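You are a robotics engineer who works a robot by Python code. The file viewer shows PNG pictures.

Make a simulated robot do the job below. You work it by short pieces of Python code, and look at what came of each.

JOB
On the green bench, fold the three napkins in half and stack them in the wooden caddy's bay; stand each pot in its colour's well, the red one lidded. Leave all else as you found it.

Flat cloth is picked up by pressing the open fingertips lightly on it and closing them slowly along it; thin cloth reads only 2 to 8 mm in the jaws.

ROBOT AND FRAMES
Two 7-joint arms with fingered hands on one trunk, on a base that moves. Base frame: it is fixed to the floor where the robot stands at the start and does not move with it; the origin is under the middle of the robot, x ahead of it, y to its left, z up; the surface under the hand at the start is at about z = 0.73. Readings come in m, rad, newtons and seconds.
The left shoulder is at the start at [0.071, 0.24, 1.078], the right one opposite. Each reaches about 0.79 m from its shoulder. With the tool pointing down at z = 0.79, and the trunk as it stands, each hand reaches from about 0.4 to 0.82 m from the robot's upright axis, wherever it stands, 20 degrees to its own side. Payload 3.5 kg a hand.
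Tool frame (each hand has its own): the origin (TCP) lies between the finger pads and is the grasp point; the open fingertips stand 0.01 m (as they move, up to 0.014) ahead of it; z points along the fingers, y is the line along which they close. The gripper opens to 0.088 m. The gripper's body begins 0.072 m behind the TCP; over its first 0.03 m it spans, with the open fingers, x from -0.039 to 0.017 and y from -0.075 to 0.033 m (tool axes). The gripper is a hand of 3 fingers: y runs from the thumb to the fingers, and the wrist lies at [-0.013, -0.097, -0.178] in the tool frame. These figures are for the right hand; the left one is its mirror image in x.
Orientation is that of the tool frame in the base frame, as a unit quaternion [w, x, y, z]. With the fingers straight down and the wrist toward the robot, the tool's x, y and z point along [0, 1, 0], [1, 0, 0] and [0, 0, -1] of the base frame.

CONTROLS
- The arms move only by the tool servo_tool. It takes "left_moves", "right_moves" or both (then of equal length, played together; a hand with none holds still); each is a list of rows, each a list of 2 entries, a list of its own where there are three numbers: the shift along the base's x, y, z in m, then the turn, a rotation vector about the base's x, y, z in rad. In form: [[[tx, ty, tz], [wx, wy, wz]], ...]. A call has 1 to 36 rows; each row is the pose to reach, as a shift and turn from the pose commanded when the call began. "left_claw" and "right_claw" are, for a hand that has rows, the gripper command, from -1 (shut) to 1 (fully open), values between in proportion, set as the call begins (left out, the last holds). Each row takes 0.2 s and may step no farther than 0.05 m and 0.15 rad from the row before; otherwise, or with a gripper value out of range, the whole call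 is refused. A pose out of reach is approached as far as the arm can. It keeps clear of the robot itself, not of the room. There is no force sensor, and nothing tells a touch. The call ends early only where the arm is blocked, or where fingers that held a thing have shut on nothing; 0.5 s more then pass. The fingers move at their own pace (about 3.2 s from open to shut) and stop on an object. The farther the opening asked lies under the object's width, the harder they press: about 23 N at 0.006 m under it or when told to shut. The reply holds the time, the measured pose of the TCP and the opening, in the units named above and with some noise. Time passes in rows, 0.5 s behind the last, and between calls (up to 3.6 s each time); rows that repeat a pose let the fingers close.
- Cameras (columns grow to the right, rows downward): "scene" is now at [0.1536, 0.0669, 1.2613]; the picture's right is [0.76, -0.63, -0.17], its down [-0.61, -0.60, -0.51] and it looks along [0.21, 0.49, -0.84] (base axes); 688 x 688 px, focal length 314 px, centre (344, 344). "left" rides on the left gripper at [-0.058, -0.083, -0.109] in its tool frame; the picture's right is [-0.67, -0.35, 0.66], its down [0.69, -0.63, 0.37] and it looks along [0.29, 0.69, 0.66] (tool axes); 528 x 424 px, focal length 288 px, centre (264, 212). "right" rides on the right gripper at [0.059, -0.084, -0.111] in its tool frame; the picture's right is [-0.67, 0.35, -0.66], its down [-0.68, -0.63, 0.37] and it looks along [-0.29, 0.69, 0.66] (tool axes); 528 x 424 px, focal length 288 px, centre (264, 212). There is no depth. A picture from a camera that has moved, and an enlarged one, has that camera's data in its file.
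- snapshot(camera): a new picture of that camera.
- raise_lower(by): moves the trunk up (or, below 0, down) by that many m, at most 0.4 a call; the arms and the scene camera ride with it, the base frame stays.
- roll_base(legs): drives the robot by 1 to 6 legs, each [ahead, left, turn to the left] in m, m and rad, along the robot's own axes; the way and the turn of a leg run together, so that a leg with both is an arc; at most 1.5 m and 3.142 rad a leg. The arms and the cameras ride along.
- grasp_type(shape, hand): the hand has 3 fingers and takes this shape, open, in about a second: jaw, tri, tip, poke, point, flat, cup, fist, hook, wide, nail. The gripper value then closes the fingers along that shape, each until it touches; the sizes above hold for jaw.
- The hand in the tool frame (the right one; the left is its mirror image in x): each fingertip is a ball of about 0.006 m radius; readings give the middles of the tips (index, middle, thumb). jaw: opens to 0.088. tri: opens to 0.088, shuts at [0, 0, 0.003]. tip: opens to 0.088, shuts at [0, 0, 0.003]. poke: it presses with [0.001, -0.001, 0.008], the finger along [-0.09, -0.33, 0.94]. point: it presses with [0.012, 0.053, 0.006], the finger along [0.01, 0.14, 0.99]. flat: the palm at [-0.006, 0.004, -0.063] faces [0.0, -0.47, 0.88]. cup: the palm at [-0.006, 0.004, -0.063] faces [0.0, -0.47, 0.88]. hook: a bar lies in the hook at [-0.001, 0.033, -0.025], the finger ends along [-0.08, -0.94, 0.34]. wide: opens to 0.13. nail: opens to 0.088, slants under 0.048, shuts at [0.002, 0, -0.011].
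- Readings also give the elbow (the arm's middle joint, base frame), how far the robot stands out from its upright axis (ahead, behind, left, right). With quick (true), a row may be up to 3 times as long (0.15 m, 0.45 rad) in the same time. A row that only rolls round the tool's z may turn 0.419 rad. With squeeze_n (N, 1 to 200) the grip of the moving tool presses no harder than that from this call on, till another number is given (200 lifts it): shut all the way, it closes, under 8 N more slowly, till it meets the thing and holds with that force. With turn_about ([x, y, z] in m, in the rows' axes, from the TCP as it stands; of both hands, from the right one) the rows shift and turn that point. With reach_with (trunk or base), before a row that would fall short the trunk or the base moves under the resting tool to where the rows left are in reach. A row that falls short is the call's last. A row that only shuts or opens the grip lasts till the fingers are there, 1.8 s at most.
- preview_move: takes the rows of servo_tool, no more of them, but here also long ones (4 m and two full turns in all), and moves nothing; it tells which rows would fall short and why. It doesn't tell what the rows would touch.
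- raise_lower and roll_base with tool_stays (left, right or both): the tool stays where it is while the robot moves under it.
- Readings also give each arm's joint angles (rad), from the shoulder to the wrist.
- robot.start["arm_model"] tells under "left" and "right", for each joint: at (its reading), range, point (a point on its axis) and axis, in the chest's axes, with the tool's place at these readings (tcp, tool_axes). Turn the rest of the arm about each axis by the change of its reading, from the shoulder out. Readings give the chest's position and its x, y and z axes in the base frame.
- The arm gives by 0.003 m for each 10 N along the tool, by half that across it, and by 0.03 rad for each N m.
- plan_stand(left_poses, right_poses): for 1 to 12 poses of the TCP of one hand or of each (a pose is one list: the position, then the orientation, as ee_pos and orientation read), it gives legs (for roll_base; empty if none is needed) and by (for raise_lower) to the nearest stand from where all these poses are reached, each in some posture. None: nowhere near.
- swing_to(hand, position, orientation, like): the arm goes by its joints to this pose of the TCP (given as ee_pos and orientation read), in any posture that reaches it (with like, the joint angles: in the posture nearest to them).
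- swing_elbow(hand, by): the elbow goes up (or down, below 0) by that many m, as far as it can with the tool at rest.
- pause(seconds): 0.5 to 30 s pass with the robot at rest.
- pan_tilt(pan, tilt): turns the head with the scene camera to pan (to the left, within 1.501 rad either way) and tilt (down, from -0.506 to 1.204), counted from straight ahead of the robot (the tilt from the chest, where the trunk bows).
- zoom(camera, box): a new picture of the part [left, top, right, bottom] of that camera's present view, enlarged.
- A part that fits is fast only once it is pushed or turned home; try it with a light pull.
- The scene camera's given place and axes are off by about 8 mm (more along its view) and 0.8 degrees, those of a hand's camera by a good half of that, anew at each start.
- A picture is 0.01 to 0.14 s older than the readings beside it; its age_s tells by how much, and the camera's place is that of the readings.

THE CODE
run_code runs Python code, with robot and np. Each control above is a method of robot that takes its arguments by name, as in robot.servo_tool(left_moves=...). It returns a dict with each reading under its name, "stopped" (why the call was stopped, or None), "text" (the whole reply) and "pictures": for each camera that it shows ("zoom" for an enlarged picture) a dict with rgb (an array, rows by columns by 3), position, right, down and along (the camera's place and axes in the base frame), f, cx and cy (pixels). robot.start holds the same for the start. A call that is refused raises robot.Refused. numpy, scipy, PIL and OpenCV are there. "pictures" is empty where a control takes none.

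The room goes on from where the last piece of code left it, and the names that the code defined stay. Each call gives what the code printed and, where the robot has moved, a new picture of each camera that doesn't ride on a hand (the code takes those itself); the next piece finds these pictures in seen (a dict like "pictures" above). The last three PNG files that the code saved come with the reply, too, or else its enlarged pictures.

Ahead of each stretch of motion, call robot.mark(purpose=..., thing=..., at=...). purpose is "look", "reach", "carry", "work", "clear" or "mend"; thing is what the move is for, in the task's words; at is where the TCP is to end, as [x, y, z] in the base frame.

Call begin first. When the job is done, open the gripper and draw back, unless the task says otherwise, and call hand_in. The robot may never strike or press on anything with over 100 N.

Request:
begin()

```text
The code runs in /workdir/runs/start0.
time_s: 0.0
left_ee_pos: [0.3935, 0.4265, 0.9863]
left_orientation: [0.0, 0.708, 0.706, 0.0]
left_finger_gap: 0.0876
left_shape: jaw
left_fingertips: [[-0.0058, 0.0487, 0.0022], [0.0092, 0.0505, 0.0037], [0.0001, -0.0504, 0.0001]]
left_joint angles: [-0.227, 1.382, 0.866, 2.232, 1.93, -1.705, 0.991]
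left_elbow: [0.054, 0.541, 1.045]
right_ee_pos: [0.4669, 0.0184, 0.9581]
right_orientation: [0.0, 0.707, 0.707, -0.001]
right_finger_gap: 0.0876
right_shape: jaw
right_fingertips: [[0.0054, 0.0494, 0.0021], [-0.0088, 0.0501, 0.0032], [-0.0009, -0.0508, 0.0013]]
right_joint angles: [2.215, 0.695, -1.658, 2.028, -2.335, 1.571, -1.717]
right_elbow: [0.366, -0.266, 1.237]
trunk travel left (down, up): [-0.165, 0.289]
robot x, y, heading: [-0.0013, -0.0005, -0.004]
stands out: [0.53, 0.25, 0.61, 0.33]
chest position: [0.0394, 0.0018, 1.084]
chest axes: [[0.9751, -0.0004, -0.2219], [0.0, 1.0, -0.0016], [0.2219, 0.0016, 0.9751]]
head pan, tilt: [0.895, 0.885]
at 0 s; pictures: scene
```

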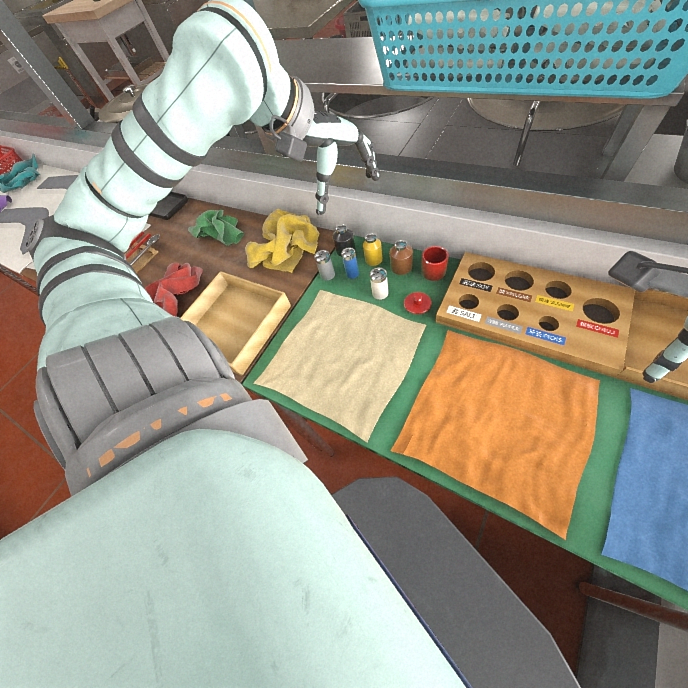

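```python
import json
print(robot.start.keys())
for k,v in robot.start.items():
    if k not in('pictures','text'): print(k,v)
p=robot.start['pictures']['scene']
print({k:v for k,v in p.items() if k!='rgb'})
z1=robot.zoom(camera='scene',box=[300,200,470,370])
z2=robot.zoom(camera='scene',box=[420,220,688,400])
```

```text
dict_keys(['stopped', 'text', 'time_s', 'left_ee_pos', 'left_orientation', 'left_finger_gap', 'left_shape', 'left_fingertips', 'left_joint angles', 'left_elbow', 'right_ee_pos', 'right_orientation', 'right_finger_gap', 'right_shape', 'right_fingertips', 'right_joint angles', 'right_elbow', 'trunk travel left (down, up)', 'robot x, y, heading', 'stands out', 'chest position', 'chest axes', 'head pan, tilt', 'pictures', 'arm_model'])
stopped None
time_s 0.0
left_ee_pos [0.3935, 0.4265, 0.9863]
left_orientation [0.0, 0.708, 0.706, 0.0]
left_finger_gap 0.0876
left_shape jaw
left_fingertips [[-0.0058, 0.0487, 0.0022], [0.0092, 0.0505, 0.0037], [0.0001, -0.0504, 0.0001]]
left_joint angles [-0.227, 1.382, 0.866, 2.232, 1.93, -1.705, 0.991]
left_elbow [0.054, 0.541, 1.045]
right_ee_pos [0.4669, 0.0184, 0.9581]
right_orientation [0.0, 0.707, 0.707, -0.001]
right_finger_gap 0.0876
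right_shape jaw
right_fingertips [[0.0054, 0.0494, 0.0021], [-0.0088, 0.0501, 0.0032], [-0.0009, -0.0508, 0.0013]]
right_joint angles [2.215, 0.695, -1.658, 2.028, -2.335, 1.571, -1.717]
right_elbow [0.366, -0.266, 1.237]
trunk travel left (down, up) [-0.165, 0.289]
robot x, y, heading [-0.0013, -0.0005, -0.004]
stands out [0.53, 0.25, 0.61, 0.33]
chest position [0.0394, 0.0018, 1.084]
chest axes [[0.9751, -0.0004, -0.2219], [0.0, 1.0, -0.0016], [0.2219, 0.0016, 0.9751]]
head pan, tilt [0.895, 0.885]
arm_model {'left': {'at': [-0.22672, 1.38317, 0.86621, 2.23193, 1.92999, -1.70554, 0.99117], 'range': [[-1.15192, 2.96706], [-0.40143, 2.56563], [-2.56563, 2.56563], [0.03491, 2.51327], [-2.86234, 2.86234], [-2.86234, 2.86234], [-3.00197, 3.00197]], 'point': [[0.0365, 0.1712, 0.0009], [0.032, 0.2385, 0.0015], [0.0225, 0.3269, -0.0142], [0.0229, 0.5388, -0.0336], [0.0966, 0.5232, 0.0258], [0.2289, 0.4354, 0.1379], [0.2711, 0.4355, 0.1025]], 'axis': [[0.0012, -0.9549, -0.2971], [0.975, 0.0671, -0.2117], [0.1051, -0.9791, 0.1738], [0.6161, -0.0731, -0.7842], [-0.6807, 0.4515, -0.5768], [-0.8493, -0.4728, -0.235], [-0.7658, -0.0019, 0.6431]], 'slides': [False, False, False, False, False, False, False], 'tcp': [0.3633, 0.4232, -0.0137], 'tool_axes': [[0.0008, 1.0, 0.0038], [0.9745, -0.0016, 0.2246], [0.2246, 0.0036, -0.9744]]}, 'right': {'at': [2.21517, 0.69499, -1.65859, 2.02842, -2.33577, 1.57115, -1.7181], 'range': [[-1.15192, 2.96706], [-0.40143, 2.56563], [-2.56563, 2.56563], [0.03491, 2.51327], [-2.86234, 2.86234], [-2.86234, 2.86234], [-3.00197, 3.00197]], 'point': [[0.0367, -0.1748, 0.0004], [0.0525, -0.2328, 0.0308], [0.119, -0.2513, 0.0891], [0.2845, -0.2677, 0.2217], [0.3079, -0.1769, 0.2014], [0.3073, 0.0022, 0.1257], [0.3494, 0.0022, 0.0902]], 'axis': [[-0.0005, -0.9558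, 0.294], [0.603, -0.2348, -0.7624], [0.7361, -0.2046, 0.6452], [-0.5737, 0.3173, 0.7551], [-0.003, 0.9211, -0.3893], [-0.1691, 0.1295, -0.9771], [0.765, 0.0015, -0.6441]], 'slides': [False, False, False, False, False, False, False], 'tcp': [0.4415, 0.0152, -0.026], 'tool_axes': [[0.0001, 1.0, 0.0025], [0.9748, -0.0006, 0.2233], [0.2233, 0.0024, -0.9748]]}}
{'position': array([0.1536, 0.0669, 1.2613]), 'right': array([ 0.7608, -0.6258, -0.1721]), 'down': array([-0.6124, -0.6043, -0.5096]), 'along': array([ 0.2149,  0.4931, -0.843 ]), 'f': 314.5, 'cx': 344.0, 'cy': 344.0, 'age_s': 0.034}
at 0 s; pictures: 002_zoom.png, 003_zoom.png
```

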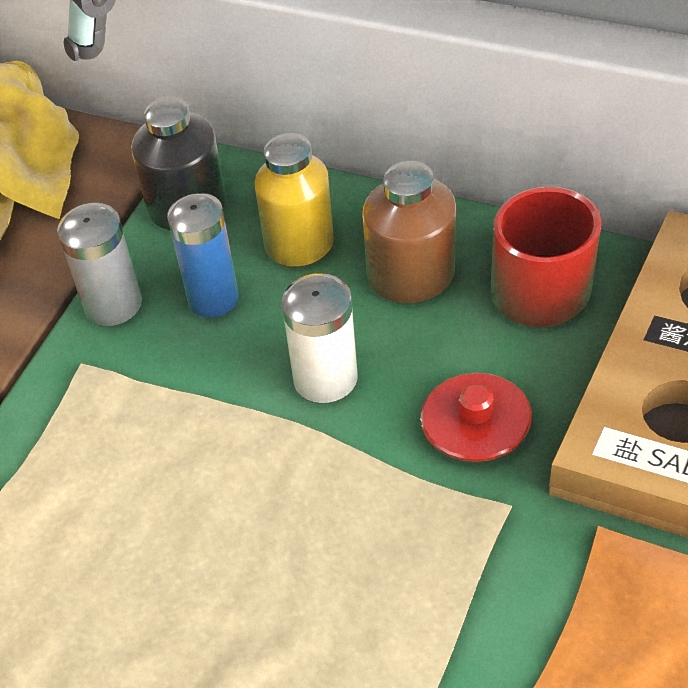

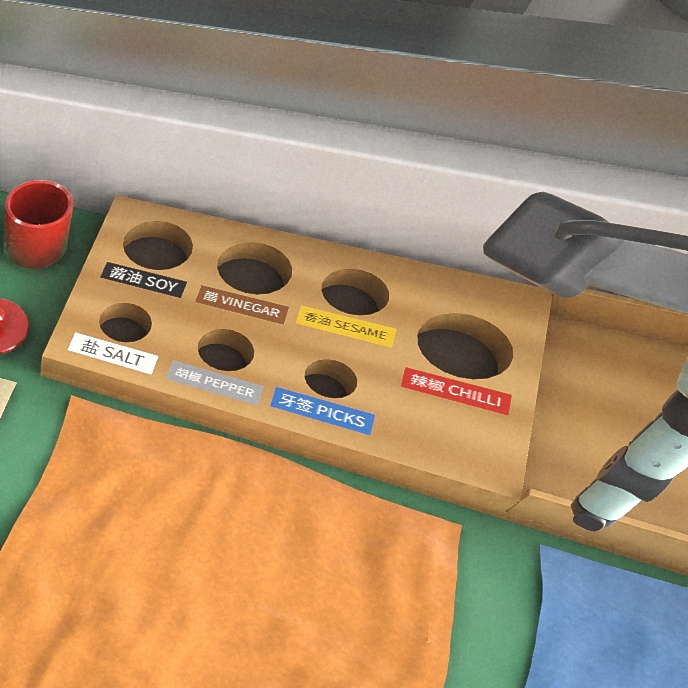

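```python
from PIL import Image
import cv2, pickle
def save(p,name):
    Image.fromarray(p['rgb']).save(name)
L0=robot.snapshot(camera='left')['pictures']['left']
R0=robot.snapshot(camera='right')['pictures']['right']
save(L0,'L0.png');save(R0,'R0.png')
S0=robot.start['pictures']['scene']
Z0a=z1['pictures']['zoom'];Z0b=z2['pictures']['zoom']
robot.mark(purpose='look',thing='green bench',at=[0.467,0.018,0.958])
r=robot.pan_tilt(pan=0.0,tilt=0.9)
print(r['text'])
```

```text
time_s: 1.6
left_ee_pos: [0.3937, 0.4264, 0.9865]
left_orientation: [-0.001, 0.708, 0.706, -0.001]
left_finger_gap: 0.0876
left_shape: jaw
left_fingertips: [[-0.0058, 0.0487, 0.0022], [0.0092, 0.0505, 0.0037], [0.0001, -0.0504, 0.0001]]
left_joint angles: [-0.227, 1.384, 0.866, 2.231, 1.932, -1.705, 0.991]
left_elbow: [0.054, 0.541, 1.046]
right_ee_pos: [0.4669, 0.018, 0.9583]
right_orientation: [0.0, 0.707, 0.707, -0.001]
right_finger_gap: 0.0878
right_shape: jaw
right_fingertips: [[0.0054, 0.0494, 0.0021], [-0.0088, 0.0501, 0.0032], [-0.0009, -0.0508, 0.0013]]
right_joint angles: [2.215, 0.696, -1.658, 2.028, -2.334, 1.571, -1.721]
right_elbow: [0.366, -0.266, 1.238]
trunk travel left (down, up): [-0.165, 0.289]
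robot x, y, heading: [-0.0013, -0.0005, -0.004]
stands out: [0.53, 0.25, 0.61, 0.33]
chest position: [0.0394, 0.0018, 1.084]
chest axes: [[0.9751, -0.0004, -0.2219], [0.0, 1.0, -0.0016], [0.2219, 0.0016, 0.9751]]
head pan, tilt: [0.0, 0.899]
at 2 s; pictures: scene, L0.png, R0.png
```

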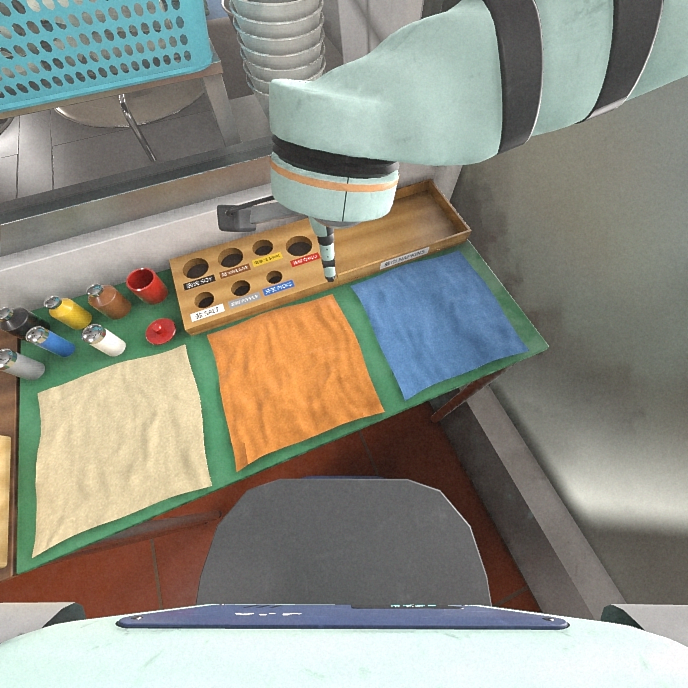

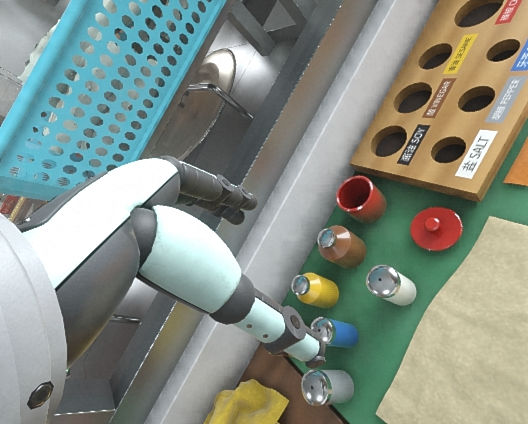

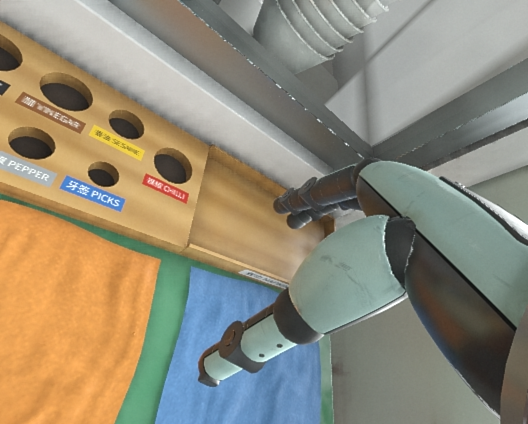

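```python
S1=seen['scene']
print({k:v for k,v in S1.items() if k!='rgb'})
def ray(p,u,v):
    d=np.array(p['along'])+np.array(p['right'])*(u-p['cx'])/p['f']+np.array(p['down'])*(v-p['cy'])/p['f']
    return np.array(p['position']),d/np.linalg.norm(d)
def onz(p,u,v,z):
    o,d=ray(p,u,v); return o+d*(z-o[2])/d[2]
def proj(p,X):
    d=np.array(X)-np.array(p['position'])
    a=d@np.array(p['along'])
    return np.array([p['cx']+p['f']*(d@np.array(p['right']))/a,p['cy']+p['f']*(d@np.array(p['down']))/a])
def tri(obs):
    A=np.zeros((3,3));b=np.zeros(3)
    for p,u,v in obs:
        o,d=ray(p,u,v);M=np.eye(3)-np.outer(d,d);A+=M;b+=M@o
    X=np.linalg.solve(A,b)
    return X,[np.round(proj(p,X)-[u,v],1) for p,u,v in obs]
np.set_printoptions(precision=4,suppress=True,linewidth=160)
Z1a=robot.zoom(camera='scene',box=[320,160,570,410])['pictures']['zoom']
Z1b=robot.zoom(camera='scene',box=[160,220,410,470])['pictures']['zoom']
Z1c=robot.zoom(camera='scene',box=[0,250,220,470])['pictures']['zoom']
for n,pts in dict(beige=[(38,393),(187,345),(211,487),(33,557)],orange=[(207,335),(333,294),(384,412),(236,471)],blue=[(351,285),(461,250),(527,350),(405,400)],bench=[(549,348),(17,573),(470,240)]).items():
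    print(n,[onz(S1,u,v,0.73) for u,v in pts])
```

```text
{'position': array([0.1827, 0.002 , 1.2535]), 'right': array([-7.0e-04, -1.0e+00,  1.8e-03]), 'down': array([-9.013e-01, -1.000e-04, -4.332e-01]), 'along': array([ 0.4332, -0.0019, -0.9013]), 'f': 314.5, 'cx': 344.0, 'cy': 344.0, 'age_s': 0.032}
beige [array([0.341 , 0.5258, 0.73  ]), array([0.4322, 0.2901, 0.73  ]), array([0.194 , 0.2025, 0.73  ]), array([0.1055, 0.4338, 0.73  ])]
orange [array([0.453 , 0.2572, 0.73  ]), array([0.5452, 0.0228, 0.73  ]), array([ 0.3081, -0.0659,  0.73  ]), array([0.2165, 0.168 , 0.73  ])]
blue [array([ 0.5672, -0.0134,  0.73  ]), array([ 0.6595, -0.2518,  0.73  ]), array([ 0.4222, -0.3344,  0.73  ]), array([ 0.3286, -0.1028,  0.73  ])]
bench [array([ 0.4262, -0.3759,  0.73  ]), array([0.0872, 0.4478, 0.73  ]), array([ 0.688 , -0.2762,  0.73  ])]
at 2 s; pictures: 008_zoom.png, 009_zoom.png, 010_zoom.png
```

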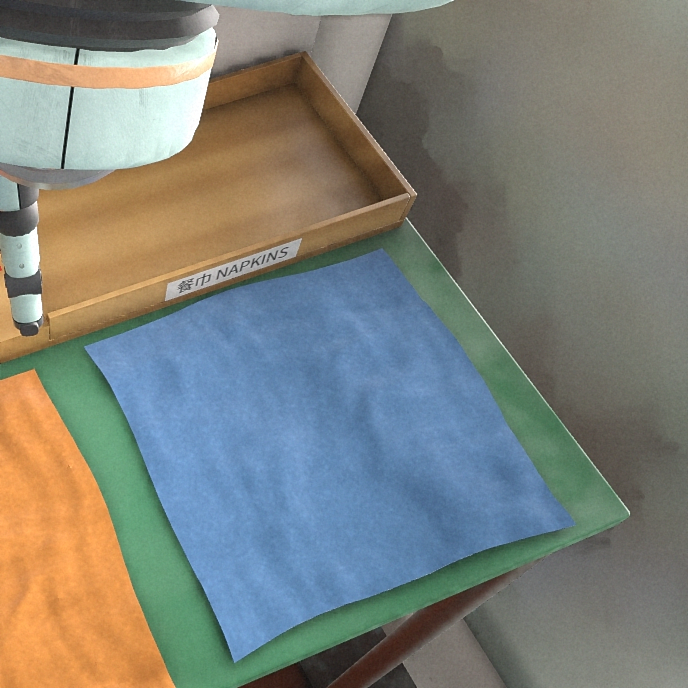

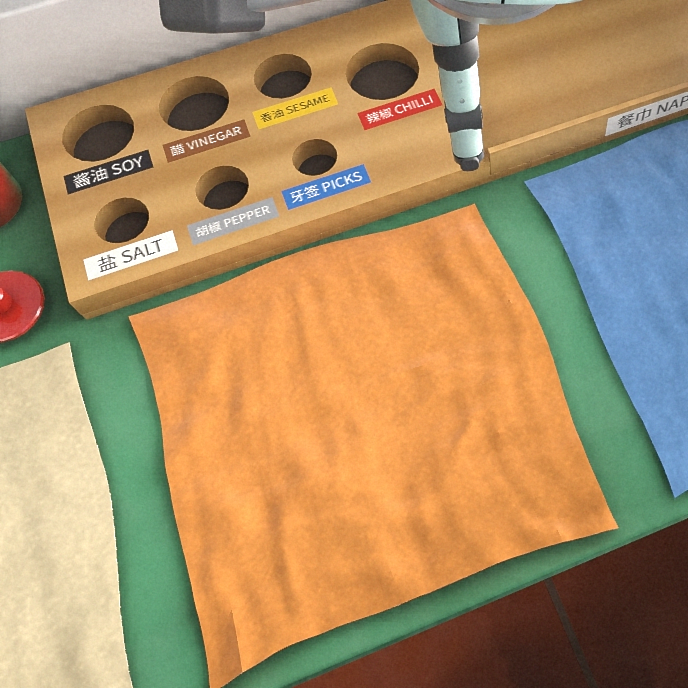

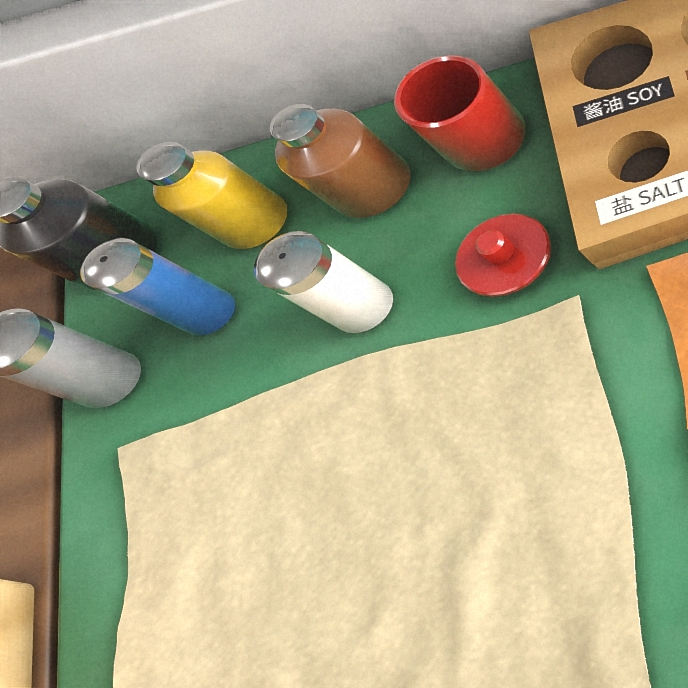

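```python
robot.mark(purpose='look',thing='room beside the green bench',at=[0.467,0.018,0.958])
r=robot.pan_tilt(pan=-1.35,tilt=0.75)
print(r['text'][-400:])
for u,v in [(440,410),(540,610),(490,385),(625,590)]:
    print(onz(S1,u,v,0.0),onz(S1,u,v,0.1))
```

```text
]
right_joint angles: [2.215, 0.696, -1.658, 2.028, -2.334, 1.571, -1.721]
right_elbow: [0.366, -0.266, 1.238]
trunk travel left (down, up): [-0.165, 0.289]
robot x, y, heading: [-0.0013, -0.0005, -0.004]
stands out: [0.53, 0.25, 0.61, 0.33]
chest position: [0.0393, 0.0017, 1.084]
chest axes: [[0.9751, -0.0003, -0.2219], [0.0, 1.0, -0.0016], [0.2219, 0.0015, 0.9751]]
head pan, tilt: [-1.351, 0.75]
[ 0.4909 -0.3863  0.    ] [ 0.4663 -0.3553  0.1   ]
[-0.1434 -0.6167  0.    ] [-0.1174 -0.5674  0.1   ]
[ 0.5958 -0.6086  0.    ] [ 0.5629 -0.5599  0.1   ]
[-0.093  -0.9043  0.    ] [-0.071 -0.832  0.1  ]
at 4 s; pictures: scene
```

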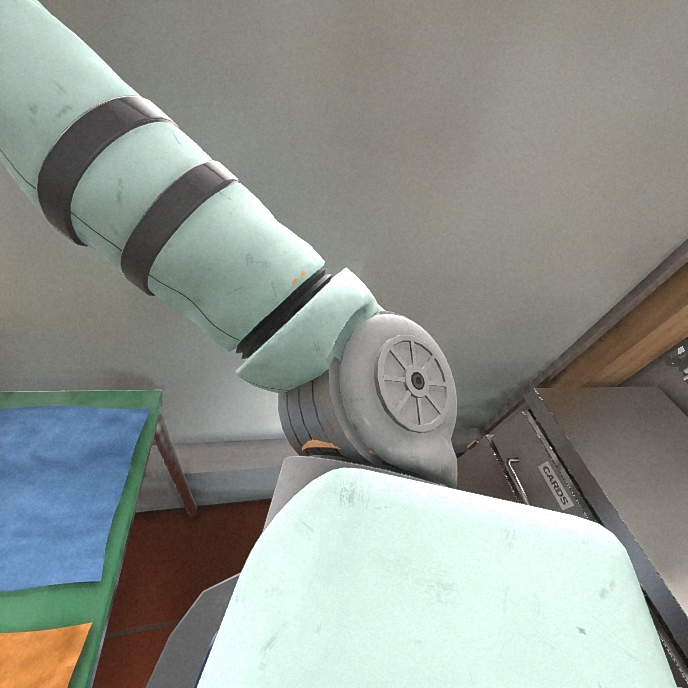

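```python
S2=seen['scene']
th=np.radians(21.5)
A=np.array([np.cos(th),np.sin(th),0]);B=np.array([-np.sin(th),np.cos(th),0]);Zu=np.array([0,0,1.])
def ab(X): return np.array([X@A,X@B,X[2]])
def xyz(a,b,z): return a*A+b*B+z*Zu
print('floor/skirting',[ab(onz(S2,u,v,0)) for u,v in [(135,512),(265,500),(192,515)]])
print('skirting top',[ab(onz(S2,u,v,0.1)) for u,v in [(145,478),(275,470)]], [ab(onz(S2,u,v,0.1)) for u,v in [(175,445),(275,440)]])
print('bench corner',ab(onz(S2,162,391,0.73)),ab(onz(S2,92,686,0.73)),ab(onz(S2,0,391,0.73)))
for z in (0,0.7,0.8,0.9):
    print(z,[ab(onz(S2,u,v,z)) for u,v in [(537,388),(688,590),(660,388),(487,435),(520,503)]])
print('S1 floor',[ab(onz(S1,u,v,0)) for u,v in [(440,420),(540,610)]])
Z2=robot.zoom(camera='scene',box=[430,330,688,688])['pictures']['zoom']
```

```text
floor/skirting [array([ 0.4671, -0.5223,  0.    ]), array([ 0.0416, -0.5263,  0.    ]), array([ 0.2866, -0.497 ,  0.    ])]
skirting top [array([ 0.4351, -0.5953,  0.1   ]), array([ 0.0113, -0.5964,  0.1   ])] [array([ 0.3664, -0.7088,  0.1   ]), array([ 0.0114, -0.7145,  0.1   ])]
bench corner [ 0.2593 -0.5075  0.73  ] [ 0.2444 -0.1225  0.73  ] [ 0.5039 -0.5062  0.73  ]
0 [array([-1.573 , -1.0465,  0.    ]), array([-1.6491, -0.044 ,  0.    ]), array([-2.6553, -1.0554,  0.    ]), array([-1.0537, -0.7511,  0.    ]), array([-1.0534, -0.4261,  0.    ])]
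0.7 [array([-0.6667, -0.5432,  0.7   ]), array([-0.7011, -0.0889,  0.7   ]), array([-1.1571, -0.5472,  0.7   ]), array([-0.4313, -0.4093,  0.7   ]), array([-0.4312, -0.2621,  0.7   ])]
0.8 [array([-0.5372, -0.4713,  0.8   ]), array([-0.5657, -0.0953,  0.8   ]), array([-0.9431, -0.4746,  0.8   ]), array([-0.3424, -0.3605,  0.8   ]), array([-0.3423, -0.2386,  0.8   ])]
0.9 [array([-0.4077, -0.3994,  0.9   ]), array([-0.4303, -0.1017,  0.9   ]), array([-0.7291, -0.402 ,  0.9   ]), array([-0.2535, -0.3117,  0.9   ]), array([-0.2534, -0.2152,  0.9   ])]
S1 floor [array([ 0.28  , -0.5197,  0.    ]), array([-0.3595, -0.5213,  0.    ])]
at 4 s; pictures: 013_zoom.png
```

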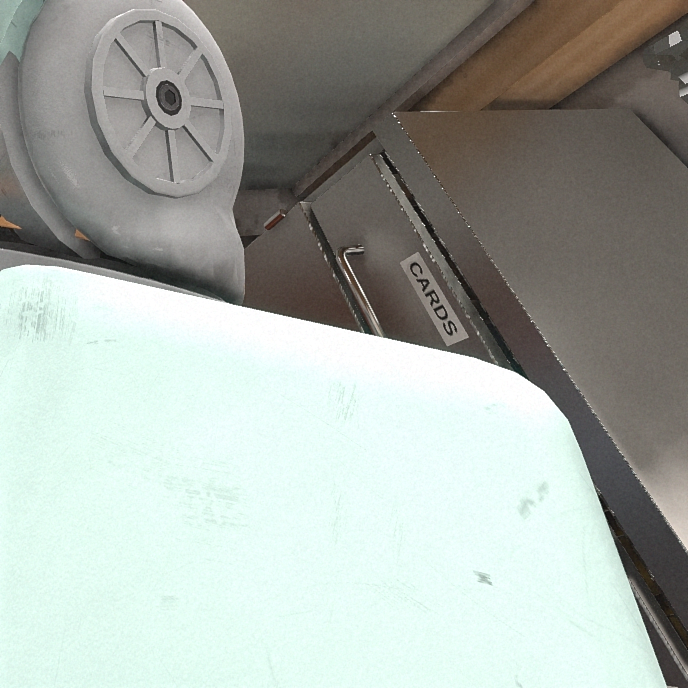

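```python
ZR0a=robot.zoom(camera='right',box=[0,0,264,264])['pictures']['zoom']
ZR0b=robot.zoom(camera='right',box=[170,60,450,340])['pictures']['zoom']
ZL0a=robot.zoom(camera='left',box=[270,160,510,400])['pictures']['zoom']
for z in (ZR0a,ZR0b,ZL0a): print(z['rgb'].shape,{k:v for k,v in z.items() if k!='rgb'})
```

```text
(424, 528, 3) {'position': array([0.3828, 0.0769, 1.0689]), 'right': array([ 0.3488, -0.6691,  0.6563]), 'down': array([-0.6315, -0.6851, -0.363 ]), 'along': array([ 0.6926, -0.2879, -0.6615]), 'f': 461.7, 'cx': 424.0, 'cy': 340.5, 'age_s': 0.032}
(424, 528, 3) {'position': array([0.3828, 0.0769, 1.0689]), 'right': array([ 0.3488, -0.6691,  0.6563]), 'down': array([-0.6315, -0.6851, -0.363 ]), 'along': array([ 0.6926, -0.2879, -0.6615]), 'f': 435.4, 'cx': 194.3, 'cy': 230.2, 'age_s': 0.032}
(424, 528, 3) {'position': array([0.3112, 0.3673, 1.0959]), 'right': array([-0.3511, -0.6696, -0.6546]), 'down': array([-0.6279,  0.6869, -0.3659]), 'along': array([ 0.6946,  0.2826, -0.6616]), 'f': 507.9, 'cx': 61.6, 'cy': 91.9, 'age_s': 0.032}
at 4 s; pictures: 014_zoom.png, 015_zoom.png, 016_zoom.png
```

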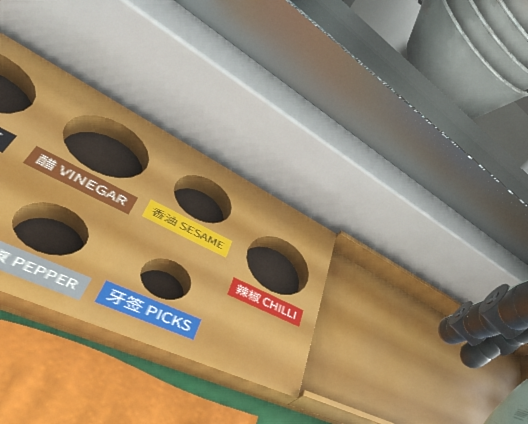

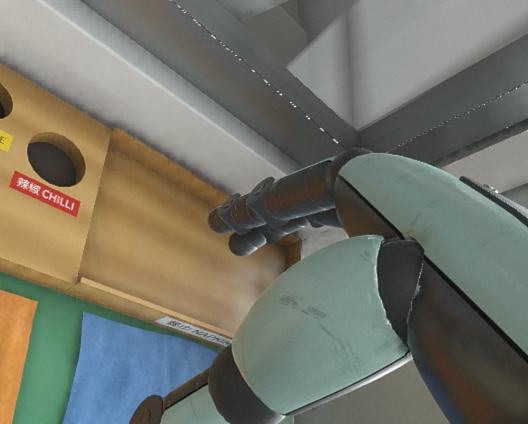

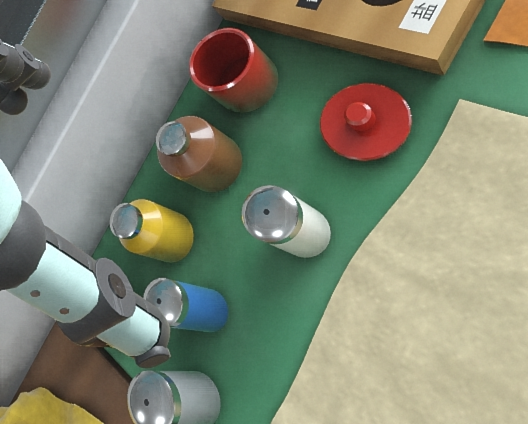

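```python
P=dict(
white=[(Z0a,315,293),(Z1c,282,256),(ZL0a,266,212)],
blue=[(Z0a,194,207),(Z1c,104,256),(ZL0a,160,300)],
grey=[(Z0a,86,220),(ZL0a,146,402)],
yellow=[(Z0a,287,148),(Z1c,160,160),(ZL0a,125,220)],
brown=[(Z0a,408,177),(Z1c,292,122),(ZL0a,171,137)],
black=[(Z0a,167,112),(Z1c,12,198)],
red=[(Z0a,547,221),(Z1c,438,92),(ZL0a,221,60)],
knob=[(Z0a,476,398),(Z1c,491,243),(ZL0a,358,115)],
beigeFR=[(Z0a,511,507),(Z1c,580,295),(ZL0a,460,99)],
orangeFL=[(Z0a,598,527),(Z1c,647,265),(ZL0a,484,41),(Z1b,129,316),(Z0b,71,396)],
orangeFR=[(Z0b,461,524),(Z1b,475,204),(ZR0b,37,300)],
blueFL=[(Z0b,541,545),(Z1b,524,182),(ZR0b,83,313),(Z1a,85,347)],
w_soy=[(Z0b,158,245),(Z1b,98,132),(L0,389,142)],
w_vin=[(Z0b,254,268),(Z1b,194,103),(L0,412,98),(ZR0a,106,146)],
w_ses=[(Z0b,355,291),(Z1b,283,76),(L0,435,56),(ZR0a,202,199)],
w_chi=[(Z0b,465,346),(Z1b,382,72),(L0,477,12),(ZR0a,277,265)],
w_salt=[(Z0b,125,322),(Z1b,121,220),(L0,449,150)],
w_pep=[(Z0b,226,350),(Z1b,222,188),(L0,476,99),(ZR0a,50,229)],
w_pick=[(Z0b,330,378),(Z1b,314,157),(L0,503,50),(ZR0a,165,279)],
cadFL=[(Z0b,116,195),(Z1b,26,106),(L0,352,163)],
bayFL=[(Z0b,553,291),(ZR0a,337,233)],
bayNL=[(Z0b,529,490),(ZR0a,303,391),(Z1b,489,149)],
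)
for k,o in P.items():
    X,res=tri(o);print(k,ab(X),[list(r) for r in res])
for z in (0.74,0.76):
    print(z,'bay NR,FR',ab(onz(Z1a,416,194,z)),ab(onz(Z1a,305,51,z)),ab(onz(Z1a,49,315,z)))
```

```text
white [0.5527 0.234  0.7936] [[np.float64(2.0), np.float64(-1.4)], [np.float64(1.0), np.float64(-4.3)], [np.float64(3.3), np.float64(5.6)]]
blue [0.5776 0.3135 0.8035] [[np.float64(3.9), np.float64(-1.2)], [np.float64(0.2), np.float64(-3.2)], [np.float64(2.1), np.float64(6.3)]]
grey [0.5582 0.3688 0.7957] [[np.float64(7.2), np.float64(-1.7)], [np.float64(0.3), np.float64(7.8)]]
yellow [0.6287 0.2861 0.8056] [[np.float64(1.6), np.float64(0.4)], [np.float64(-1.3), np.float64(-2.9)], [np.float64(1.4), np.float64(2.7)]]
brown [0.633  0.2209 0.8011] [[np.float64(0.1), np.float64(-0.5)], [np.float64(0.1), np.float64(-2.6)], [np.float64(1.6), np.float64(1.9)]]
black [0.6529 0.3787 0.785 ] [[np.float64(-0.6), np.float64(3.4)], [np.float64(-2.1), np.float64(-3.0)]]
red [0.6448 0.1523 0.7804] [[np.float64(-2.3), np.float64(1.2)], [np.float64(0.7), np.float64(-2.1)], [np.float64(0.4), np.float64(0.1)]]
knob [0.5536 0.15   0.7481] [[np.float64(1.2), np.float64(-1.2)], [np.float64(0.6), np.float64(-2.3)], [np.float64(2.2), np.float64(2.9)]]
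beigeFR [0.5144 0.1145 0.7261] [[np.float64(2.7), np.float64(-2.8)], [np.float64(0.9), np.float64(-1.8)], [np.float64(3.4), np.float64(4.2)]]
orangeFL [0.5192 0.0739 0.7251] [[np.float64(0.5), np.float64(-2.7)], [np.float64(1.3), np.float64(0.1)], [np.float64(3.4), np.float64(3.2)], [np.float64(1.2), np.float64(-0.3)], [np.float64(0.6), np.float64(-1.8)]]
orangeFR [ 0.5188 -0.1801  0.7245] [[np.float64(2.6), np.float64(-1.3)], [np.float64(1.7), np.float64(0.0)], [np.float64(-2.9), np.float64(0.0)]]
blueFL [ 0.5165 -0.2177  0.7351] [[np.float64(3.3), np.float64(-2.9)], [np.float64(1.6), np.float64(0.3)], [np.float64(-2.7), np.float64(0.5)], [np.float64(0.2), np.float64(0.5)]]
w_soy [0.6595 0.059  0.7513] [[np.float64(-1.6), np.float64(-0.3)], [np.float64(1.6), np.float64(1.1)], [np.float64(-0.5), np.float64(-0.7)]]
w_vin [ 0.6633 -0.0123  0.7488] [[np.float64(-0.4), np.float64(-1.1)], [np.float64(2.5), np.float64(0.5)], [np.float64(-0.1), np.float64(-0.1)], [np.float64(-1.7), np.float64(-0.7)]]
w_ses [ 0.665  -0.0809  0.7483] [[np.float64(-0.1), np.float64(-0.9)], [np.float64(2.4), np.float64(0.5)], [np.float64(-0.1), np.float64(-0.1)], [np.float64(-1.6), np.float64(-1.0)]]
w_chi [ 0.6454 -0.1537  0.7431] [[np.float64(-1.4), np.float64(-1.8)], [np.float64(3.7), np.float64(0.9)], [np.float64(-0.2), np.float64(-0.7)], [np.float64(-2.1), np.float64(-0.8)]]
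w_salt [0.579  0.0578 0.751 ] [[np.float64(-0.5), np.float64(-1.3)], [np.float64(1.3), np.float64(-0.6)], [np.float64(0.7), np.float64(0.5)]]
w_pep [ 0.5824 -0.014   0.7473] [[np.float64(-0.4), np.float64(-1.2)], [np.float64(2.9), np.float64(-0.6)], [np.float64(1.1), np.float64(0.8)], [np.float64(-1.3), np.float64(-2.1)]]
w_pick [ 0.5839 -0.0822  0.7473] [[np.float64(0.7), np.float64(-1.5)], [np.float64(3.1), np.float64(0.2)], [np.float64(0.9), np.float64(0.5)], [np.float64(-2.2), np.float64(-2.3)]]
cadFL [0.6949 0.1034 0.7574] [[np.float64(-0.1), np.float64(0.6)], [np.float64(0.3), np.float64(3.3)], [np.float64(-1.4), np.float64(-1.3)]]
bayFL [ 0.7545 -0.2146  0.7058] [[np.float64(4.1), np.float64(-1.7)], [np.float64(-2.1), np.float64(0.6)]]
bayNL [ 0.5336 -0.197   0.7613] [[np.float64(3.6), np.float64(-2.6)], [np.float64(-2.4), np.float64(0.2)], [np.float64(1.3), np.float64(1.3)]]
0.74 bay NR,FR [ 0.5548 -0.5177  0.74  ] [ 0.7372 -0.5162  0.74  ] [ 0.55   -0.2023  0.74  ]
0.76 bay NR,FR [ 0.5398 -0.5     0.76  ] [ 0.7151 -0.4987  0.76  ] [ 0.5353 -0.197   0.76  ]
at 4 s; pictures: none, as the robot has not moved
```

```python
from scipy.spatial.transform import Rotation as Rot
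from scipy.optimize import least_squares
def q2R(q): return Rot.from_quat([q[1],q[2],q[3],q[0]]).as_matrix()
def R2q(R):
    x,y,z,w=Rot.from_matrix(R).as_quat(); return [float(w),float(x),float(y),float(z)]
Rdown=np.array([[0,1,0],[1,0,0],[0,0,-1.]]).T
def Rz(t): return Rot.from_rotvec([0,0,t]).as_matrix()
def Rtool(yaw=0,pitch=0,roll=0):
    # yaw about vertical relative to bench normal; pitch>0: fingers point forward(away); roll>0 fingers point left
    return Rz(th+yaw)@Rot.from_rotvec([roll,0,0]).as_matrix()@Rot.from_rotvec([0,-pitch,0]).as_matrix()@Rdown
def pose(a,b,z,**k): return [float(v) for v in xyz(a,b,z)]+R2q(Rtool(**k))
r=robot.preview_move(right_moves=[[[0.0,-0.2,-0.1],[0,0,0]],[[-0.12,-0.3,-0.2],[0,0,0]]])
print(r.keys());print(r['text'])
for nm,bc in dict(beige=0.24,orange=-0.055,blue=-0.345).items():
    r=robot.plan_stand(left_poses=[pose(0.28,bc+0.1,0.73),pose(0.51,bc+0.1,0.73),pose(0.39,bc+0.1,0.88)],right_poses=[pose(0.28,bc-0.1,0.73),pose(0.51,bc-0.1,0.73),pose(0.39,bc-0.1,0.88)])
    print(nm,r['text'])
Z2b=robot.zoom(camera='scene',box=[60,330,300,570])['pictures']['zoom']
```

```text
dict_keys(['stopped', 'text', 'right hand would fall short', 'right fingertips at the last pose, as now bent (base frame)', 'pictures'])
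right hand would fall short: row 2 (row 2: joint 5 at its end (1 is at the shoulder); short by 0.144 m and 0.0 rad; another posture of the arm reaches the last pose; with reach_with the robot looks for a place from which the rows are in reach)
right fingertips at the last pose, as now bent (base frame): [[0.395, -0.278, 0.758], [0.396, -0.292, 0.757], [0.296, -0.283, 0.759]]
beige legs: [[-0.075, 0.075, 0.0], [0.0, 0.0, 0.524]]
by: 0.0
orange legs: [[-0.15, -0.075, 0.0], [0.0, 0.0, 0.262]]
by: -0.1
blue legs: [[0.075, -0.15, 0.0]]
by: 0.0
at 4 s; pictures: scene, 021_zoom.png
```

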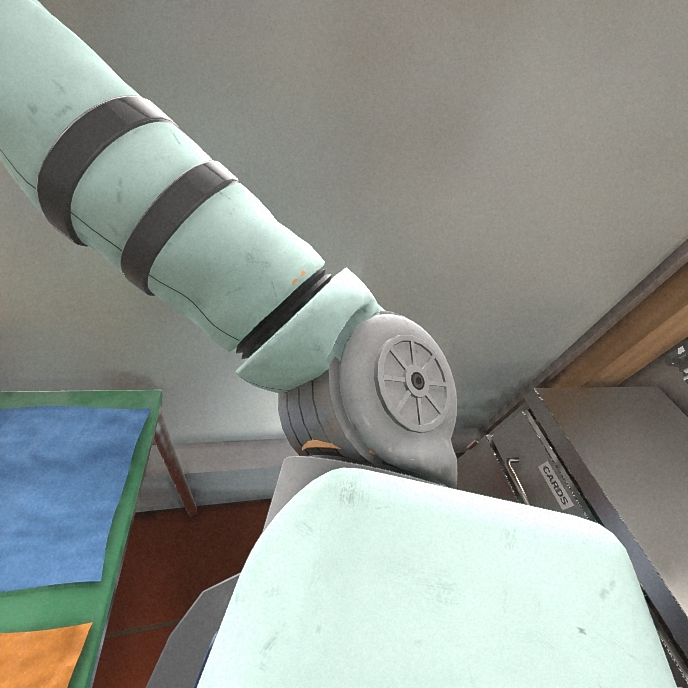

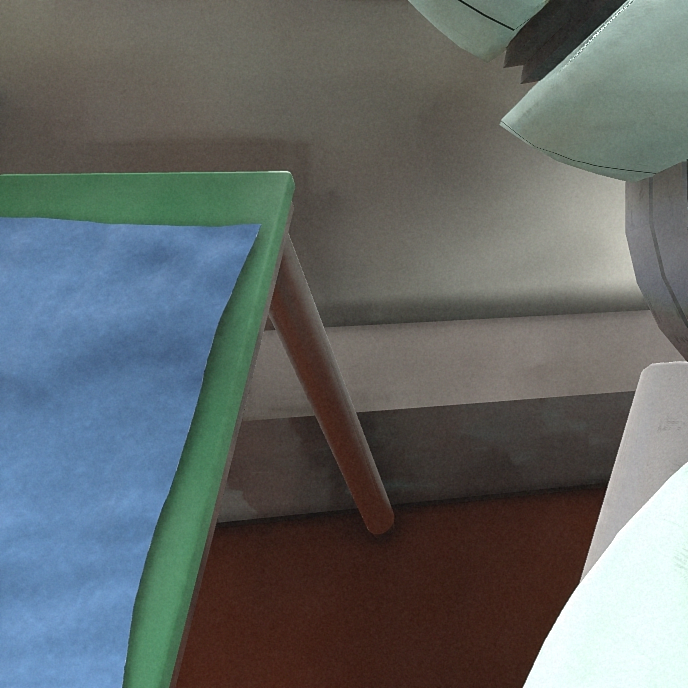

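```python
Z2b_=Z2b
def onb(p,u,v,b):
    o,d=ray(p,u,v); return o+d*(b-o@B)/(d@B)
f0=ab(onz(Z2b,560,489,0));print('floor',f0)
t0=ab(onb(Z2b,560,396,f0[1]));print('plinth top',t0)
print('wall',ab(onz(Z2b,560,314,t0[2])))
AM=robot.start['arm_model']
def fk(side,q):
    m=AM[side];R=np.eye(3);t=np.zeros(3);pts=[]
    for i in range(7):
        p=np.array(m['point'][i]);ax=np.array(m['axis'][i]);ax=ax/np.linalg.norm(ax)
        pts.append(R@p+t)
        Ri=Rot.from_rotvec(ax*(q[i]-m['at'][i])).as_matrix()
        t=R@(p-Ri@p)+t;R=R@Ri
    return R@np.array(m['tcp'])+t,R@np.array(m['tool_axes']).T,np.array(pts)
C0=np.array(robot.start['chest position']);CA0=np.array(robot.start['chest axes']).T
for s in('left','right'):
    p,R,pts=fk(s,robot.start[s+'_joint angles']);print(C0+CA0@p,C0+CA0@pts[3],'\n',CA0@R)
def chest_at(a,b,head,dz=0):
    # head: heading relative to bench normal
    Rh=Rz(th+head+0.004)
    return xyz(a,b,0)+Rh@(C0-np.array([-0.0013,-0.0005,0]))+[0,0,dz],Rh@CA0
def ik(side,ch,p,R,q0,wq=1e-3):
    C,CA=ch;pl=CA.T@(np.array(p)-C);Rl=CA.T@R
    rg=np.array(AM[side]['range']);q0=np.clip(np.array(q0,float),rg[:,0]+1e-3,rg[:,1]-1e-3)
    def f(q):
        pp,RR,_=fk(side,q)
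        return np.r_[pp-pl,0.3*Rot.from_matrix(RR@Rl.T).as_rotvec(),wq*(q-q0)]
    s=least_squares(f,q0,bounds=(rg[:,0],rg[:,1]),max_nfev=60)
    pts=fk(side,s.x)[2]
    return s.x,np.linalg.norm(s.fun[:6]),(C+(CA@pts.T).T)
def margin(side,q):
    rg=np.array(AM[side]['range']);return np.minimum(q-rg[:,0],rg[:,1]-q)
rng=np.random.default_rng(0)
def family(side,ch,p,R,n=40):
    rg=np.array(AM[side]['range']);out=[]
    for i in range(n):
        q,e,pts=ik(side,ch,p,R,rng.uniform(rg[:,0],rg[:,1]),wq=1e-4)
        if e<2e-3: out.append((q,ab(pts[3]),margin(side,q).min()))
    out.sort(key=lambda x:(np.sign(x[0][5]),x[1][2]))
    return out
import time;t=time.time()
for q,e,m in family('right',chest_at(-0.13,-0.2,0),xyz(0.28,-0.45,0.73),Rtool()): print(np.round(q,2),np.round(e,2),round(m,2))
print(time.time()-t)
```

```text
floor [ 0.0762 -0.527   0.    ]
plinth top [ 0.0819 -0.527   0.2971]
wall [ 0.0857 -0.6202  0.2971]
[0.3905 0.4248 0.9891] [0.0541 0.5405 1.045 ] 
 [[ 0.0013  1.0001  0.0026]
 [ 1.     -0.0013  0.0005]
 [ 0.0005  0.0026 -1.    ]]
[0.4641 0.017  0.9608] [ 0.366  -0.2657  1.2374] 
 [[ 0.0018  1.0001  0.0008]
 [ 1.     -0.0018  0.0021]
 [ 0.0021  0.0008 -1.0001]]
[ 0.06  0.02  0.1   2.31  0.65 -1.82  0.53] [-0.07 -0.45  0.77] 0.2
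[ 0.05  0.25 -0.02  2.31  0.7  -1.79  0.75] [-0.07 -0.51  0.78] 0.2
[ 0.05  0.33 -0.06  2.31  0.72 -1.77  0.83] [-0.07 -0.54  0.79] 0.2
[ 0.06  0.41 -0.1   2.31  0.73 -1.75  0.9 ] [-0.07 -0.56  0.8 ] 0.2
[ 0.13  0.76 -0.29  2.32  0.77 -1.63  1.22] [-0.04 -0.64  0.85] 0.2
[ 0.27  1.05 -0.54  2.33  0.76 -1.51  1.49] [ 0.01 -0.69  0.91] 0.19
[ 0.32  1.11 -0.6   2.33  0.75 -1.48  1.55] [ 0.02 -0.7   0.93] 0.18
[ 0.43  1.2  -0.75  2.34  0.73 -1.43  1.66] [ 0.04 -0.7   0.96] 0.18
[ 0.46  1.23 -0.79  2.34  0.72 -1.42  1.69] [ 0.04 -0.71  0.96] 0.18
[ 0.63  1.31 -1.01  2.34  0.69 -1.37  1.82] [ 0.06 -0.71  0.99] 0.17
[ 0.92  1.38 -1.35  2.35  0.63 -1.3   1.99] [ 0.09 -0.71  1.03] 0.16
[ 1.01  1.39 -1.46  2.35  0.61 -1.29  2.04] [ 0.1  -0.7   1.04] 0.16
[ 1.65  1.28 -2.23  2.34  0.46 -1.2   2.45] [ 0.17 -0.66  1.12] 0.17
[ 0.17 -0.4   0.37  2.32  2.49  1.82  2.07] [-0.04 -0.33  0.79] 0.0
[ 1.9   1.08 -2.57  2.33  2.86  1.17 -1.02] [ 0.21 -0.61  1.15] 0.0
[ 1.9   1.08 -2.57  2.33  2.86  1.17 -1.02] [ 0.21 -0.61  1.15] 0.0
1.7305865287780762
at 4 s; pictures: none, as the robot has not moved
```

```python
qn={'right':np.array([0.5,0.3,-0.1,1.7,0.6,-1.6,0.7]),'left':np.array([0.5,0.3,0.1,1.7,-0.6,1.6,-0.7])}
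def chk(st,items):
    ch=chest_at(*st)
    for nm,side,(a,b,z),k in items:
        q,e,pts=ik(side,ch,xyz(a,b,z),Rtool(**k),qn[side],wq=3e-3)
        print(f'{nm:10s} {side:5s} e={e:.3f} q={np.round(q,2)} elbow={np.round(ab(pts[3]),2)} m={margin(side,q).min():.2f}')
def nap(nm,bc): return [(nm,'left',(0.39,bc+0.1,0.735),{}),(nm,'right',(0.39,bc-0.1,0.735),{}),(nm+'up','left',(0.39,bc+0.1,0.89),{}),(nm+'up','right',(0.39,bc-0.1,0.89),{})]
bay=[('bayhi','left',(0.68,-0.25,0.86),dict(pitch=0.35)),('bayhi','right',(0.68,-0.45,0.86),dict(pitch=0.35)),('baylo','left',(0.58,-0.25,0.75),dict(pitch=0.35)),('baylo','right',(0.58,-0.45,0.75),dict(pitch=0.35))]
for st in [(0.0,-0.15,-0.3),(0.0,-0.12,-0.4),(0.02,-0.18,-0.2)]:
    print(st);chk(st,nap('orange',-0.055)+nap('blue',-0.345)+bay)
for st in [(-0.05,0.15,0.0),(-0.05,0.1,0.2),(-0.08,0.2,0.0)]:
    print(st);chk(st,nap('beige',0.24))
print([ (z,ab(onz(S1,344,478,z)),onz(S1,490,600,z)) for z in (0.2,0.3,0.4)])
```

```text
(0.0, -0.15, -0.3)
orange     left  e=0.010 q=[-0.27  0.17  0.07  2.51  0.55 -1.71  0.83] elbow=[0.04 0.14 0.8 ] m=0.00
orange     right e=0.000 q=[ 0.34 -0.25 -0.82  1.83  0.14 -1.87  1.1 ] elbow=[ 0.08 -0.32  0.79] m=0.15
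orangeup   left  e=0.061 q=[-1.15  1.93  1.19  2.51  1.37 -1.33  1.94] elbow=[0.27 0.31 1.18] m=0.00
orangeup   right e=0.000 q=[ 1.42  0.19 -1.09  2.04  1.59 -2.52  2.46] elbow=[ 0.31 -0.44  0.98] m=0.35
blue       left  e=0.000 q=[ 0.07 -0.4  -0.57  2.01 -0.28 -1.82  1.13] elbow=[ 0.09 -0.06  0.81] m=0.00
blue       right e=0.000 q=[ 0.29  0.29 -0.2   2.14  0.8  -1.78  0.69] elbow=[ 0.04 -0.49  0.79] m=0.37
blueup     left  e=0.010 q=[ 0.52 -0.4  -0.56  2.21  0.43 -2.86  1.71] elbow=[ 0.18 -0.11  0.82] m=0.00
blueup     right e=0.000 q=[ 0.75  0.8  -0.33  2.35  1.5  -2.17  1.46] elbow=[ 0.13 -0.63  0.91] m=0.17
bayhi      left  e=0.000 q=[ 0.99 -0.4   0.32  1.47 -0.44 -1.31  0.68] elbow=[ 0.28 -0.14  0.88] m=0.00
bayhi      right e=0.000 q=[ 1.08  0.23 -0.17  1.21  0.6  -1.16  0.45] elbow=[ 0.26 -0.48  0.91] m=0.63
baylo      left  e=0.000 q=[ 0.59 -0.04 -0.42  1.63  2.05  1.55 -2.73] elbow=[ 0.26 -0.02  0.8 ] m=0.28
baylo      right e=0.000 q=[ 0.66  0.26 -0.25  1.55  0.49 -1.05  0.47] elbow=[ 0.15 -0.49  0.82] m=0.66
(0.0, -0.12, -0.4)
orange     left  e=0.022 q=[-0.33  0.13  0.04  2.51  0.44 -1.65  0.88] elbow=[0.05 0.16 0.81] m=0.00
orange     right e=0.000 q=[ 0.37 -0.24 -0.82  1.83  0.2  -1.84  1.03] elbow=[ 0.07 -0.3   0.79] m=0.16
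orangeup   left  e=0.077 q=[-1.15  1.94  1.2   2.51  1.45 -1.43  2.05] elbow=[0.32 0.31 1.18] m=0.00
orangeup   right e=0.000 q=[ 0.7  -0.4  -0.71  2.    0.77 -2.67  1.49] elbow=[ 0.15 -0.27  0.84] m=0.00
blue       left  e=0.000 q=[ 0.45  0.04 -0.76  2.01  1.73  2.45 -3.  ] elbow=[0.24 0.02 0.79] m=0.00
blue       right e=0.000 q=[ 0.39  0.3  -0.22  2.03  0.85 -1.74  0.62] elbow=[ 0.03 -0.47  0.79] m=0.48
blueup     left  e=0.012 q=[ 0.53 -0.4  -0.52  2.19  0.39 -2.86  1.75] elbow=[ 0.19 -0.1   0.82] m=0.00
blueup     right e=0.000 q=[ 0.79  0.68 -0.3   2.23  1.48 -2.16  1.28] elbow=[ 0.1  -0.59  0.89] m=0.29
bayhi      left  e=0.000 q=[ 0.99 -0.4   0.4   1.5  -0.5  -1.31  0.69] elbow=[ 0.28 -0.14  0.88] m=0.00
bayhi      right e=0.000 q=[ 1.2   0.17 -0.19  0.99  0.64 -1.03  0.31] elbow=[ 0.25 -0.46  0.93] m=0.57
baylo      left  e=0.000 q=[ 0.57 -0.06 -0.34  1.65  1.98  1.57 -2.73] elbow=[ 0.26 -0.02  0.8 ] m=0.27
baylo      right e=0.000 q=[ 0.76  0.23 -0.28  1.41  0.56 -0.98  0.35] elbow=[ 0.14 -0.47  0.84] m=0.63
(0.02, -0.18, -0.2)
orange     left  e=0.009 q=[-0.27  0.23  0.06  2.51  0.62 -1.68  0.78] elbow=[0.04 0.13 0.81] m=0.00
orange     right e=0.000 q=[ 0.26 -0.26 -0.86  1.89  0.06 -1.91  1.19] elbow=[ 0.09 -0.33  0.79] m=0.14
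orangeup   left  e=0.058 q=[-1.15  1.92  1.18  2.51  1.34 -1.24  1.81] elbow=[0.24 0.31 1.17] m=0.00
orangeup   right e=0.000 q=[ 1.66  0.28 -1.28  2.1   1.71 -2.35  2.71] elbow=[ 0.37 -0.44  1.05] m=0.29
blue       left  e=0.000 q=[-0.03 -0.4  -0.65  2.05 -0.3  -1.76  1.03] elbow=[ 0.07 -0.08  0.81] m=0.00
blue       right e=0.000 q=[ 0.14  0.28 -0.19  2.3   0.73 -1.81  0.76] elbow=[ 0.04 -0.51  0.78] m=0.21
blueup     left  e=0.013 q=[ 0.45 -0.4  -0.67  2.26  0.44 -2.86  1.68] elbow=[ 0.18 -0.11  0.82] m=0.00
blueup     right e=0.002 q=[ 0.63  0.76 -0.23  2.51  1.62 -2.42  1.7 ] elbow=[ 0.17 -0.64  0.89] m=0.00
bayhi      left  e=0.000 q=[ 0.92 -0.4   0.17  1.51 -0.35 -1.36  0.7 ] elbow=[ 0.29 -0.14  0.87] m=0.00
bayhi      right e=0.000 q=[ 0.92  0.27 -0.13  1.49  0.58 -1.32  0.58] elbow=[ 0.27 -0.51  0.87] m=0.67
baylo      left  e=0.000 q=[ 0.42 -0.4  -0.2   1.67 -0.5  -1.21  0.85] elbow=[ 0.18 -0.1   0.81] m=0.00
baylo      right e=0.000 q=[ 0.51  0.29 -0.22  1.76  0.43 -1.15  0.57] elbow=[ 0.16 -0.52  0.8 ] m=0.69
(-0.05, 0.15, 0.0)
beige      left  e=0.000 q=[ 0.19 -0.4   0.14  2.22  0.29 -1.76  0.24] elbow=[0.04 0.27 0.8 ] m=0.00
beige      right e=0.000 q=[ 0.33 -0.17 -0.53  1.96  0.16 -1.91  1.1 ] elbow=[ 0.08 -0.02  0.79] m=0.23
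beigeup    left  e=0.001 q=[ 0.68 -0.4   0.24  2.44  0.73 -2.76  0.8 ] elbow=[0.16 0.26 0.83] m=0.00
beigeup    right e=0.000 q=[ 0.64 -0.4  -0.38  2.14  0.49 -2.66  1.31] elbow=[0.14 0.06 0.83] m=0.00
(-0.05, 0.1, 0.2)
beige      left  e=0.000 q=[ 0.34 -0.4   0.16  2.07  0.35 -1.77  0.13] elbow=[0.05 0.24 0.8 ] m=0.00
beige      right e=0.000 q=[ 0.28 -0.19 -0.47  2.01  0.06 -1.95  1.19] elbow=[ 0.1  -0.04  0.78] m=0.21
beigeup    left  e=0.001 q=[ 0.75 -0.4   0.24  2.26  0.73 -2.64  0.66] elbow=[0.15 0.25 0.84] m=0.00
beigeup    right e=0.000 q=[ 0.61 -0.4  -0.34  2.19  0.42 -2.72  1.41] elbow=[0.15 0.04 0.83] m=0.00
(-0.08, 0.2, 0.0)
beige      left  e=0.000 q=[ 0.27 -0.4   0.03  2.08  0.16 -1.71  0.37] elbow=[0.03 0.32 0.8 ] m=0.00
beige      right e=0.000 q=[ 0.37 -0.09 -0.39  1.98  0.28 -1.88  1.01] elbow=[0.07 0.01 0.78] m=0.32
beigeup    left  e=0.001 q=[ 0.69 -0.4   0.09  2.28  0.53 -2.57  0.81] elbow=[0.13 0.3  0.84] m=0.00
beigeup    right e=0.000 q=[ 0.68 -0.4  -0.16  2.16  0.45 -2.54  1.05] elbow=[0.12 0.1  0.84] m=0.00
[(0.2, array([ 0.2144, -0.0843,  0.2   ]), array([-0.0702, -0.39  ,  0.2   ])), (0.3, array([ 0.2103, -0.0825,  0.3   ]), array([-0.0462, -0.3527,  0.3   ])), (0.4, array([ 0.2061, -0.0807,  0.4   ]), array([-0.0222, -0.3155,  0.4   ]))]
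at 4 s; pictures: none, as the robot has not moved
```

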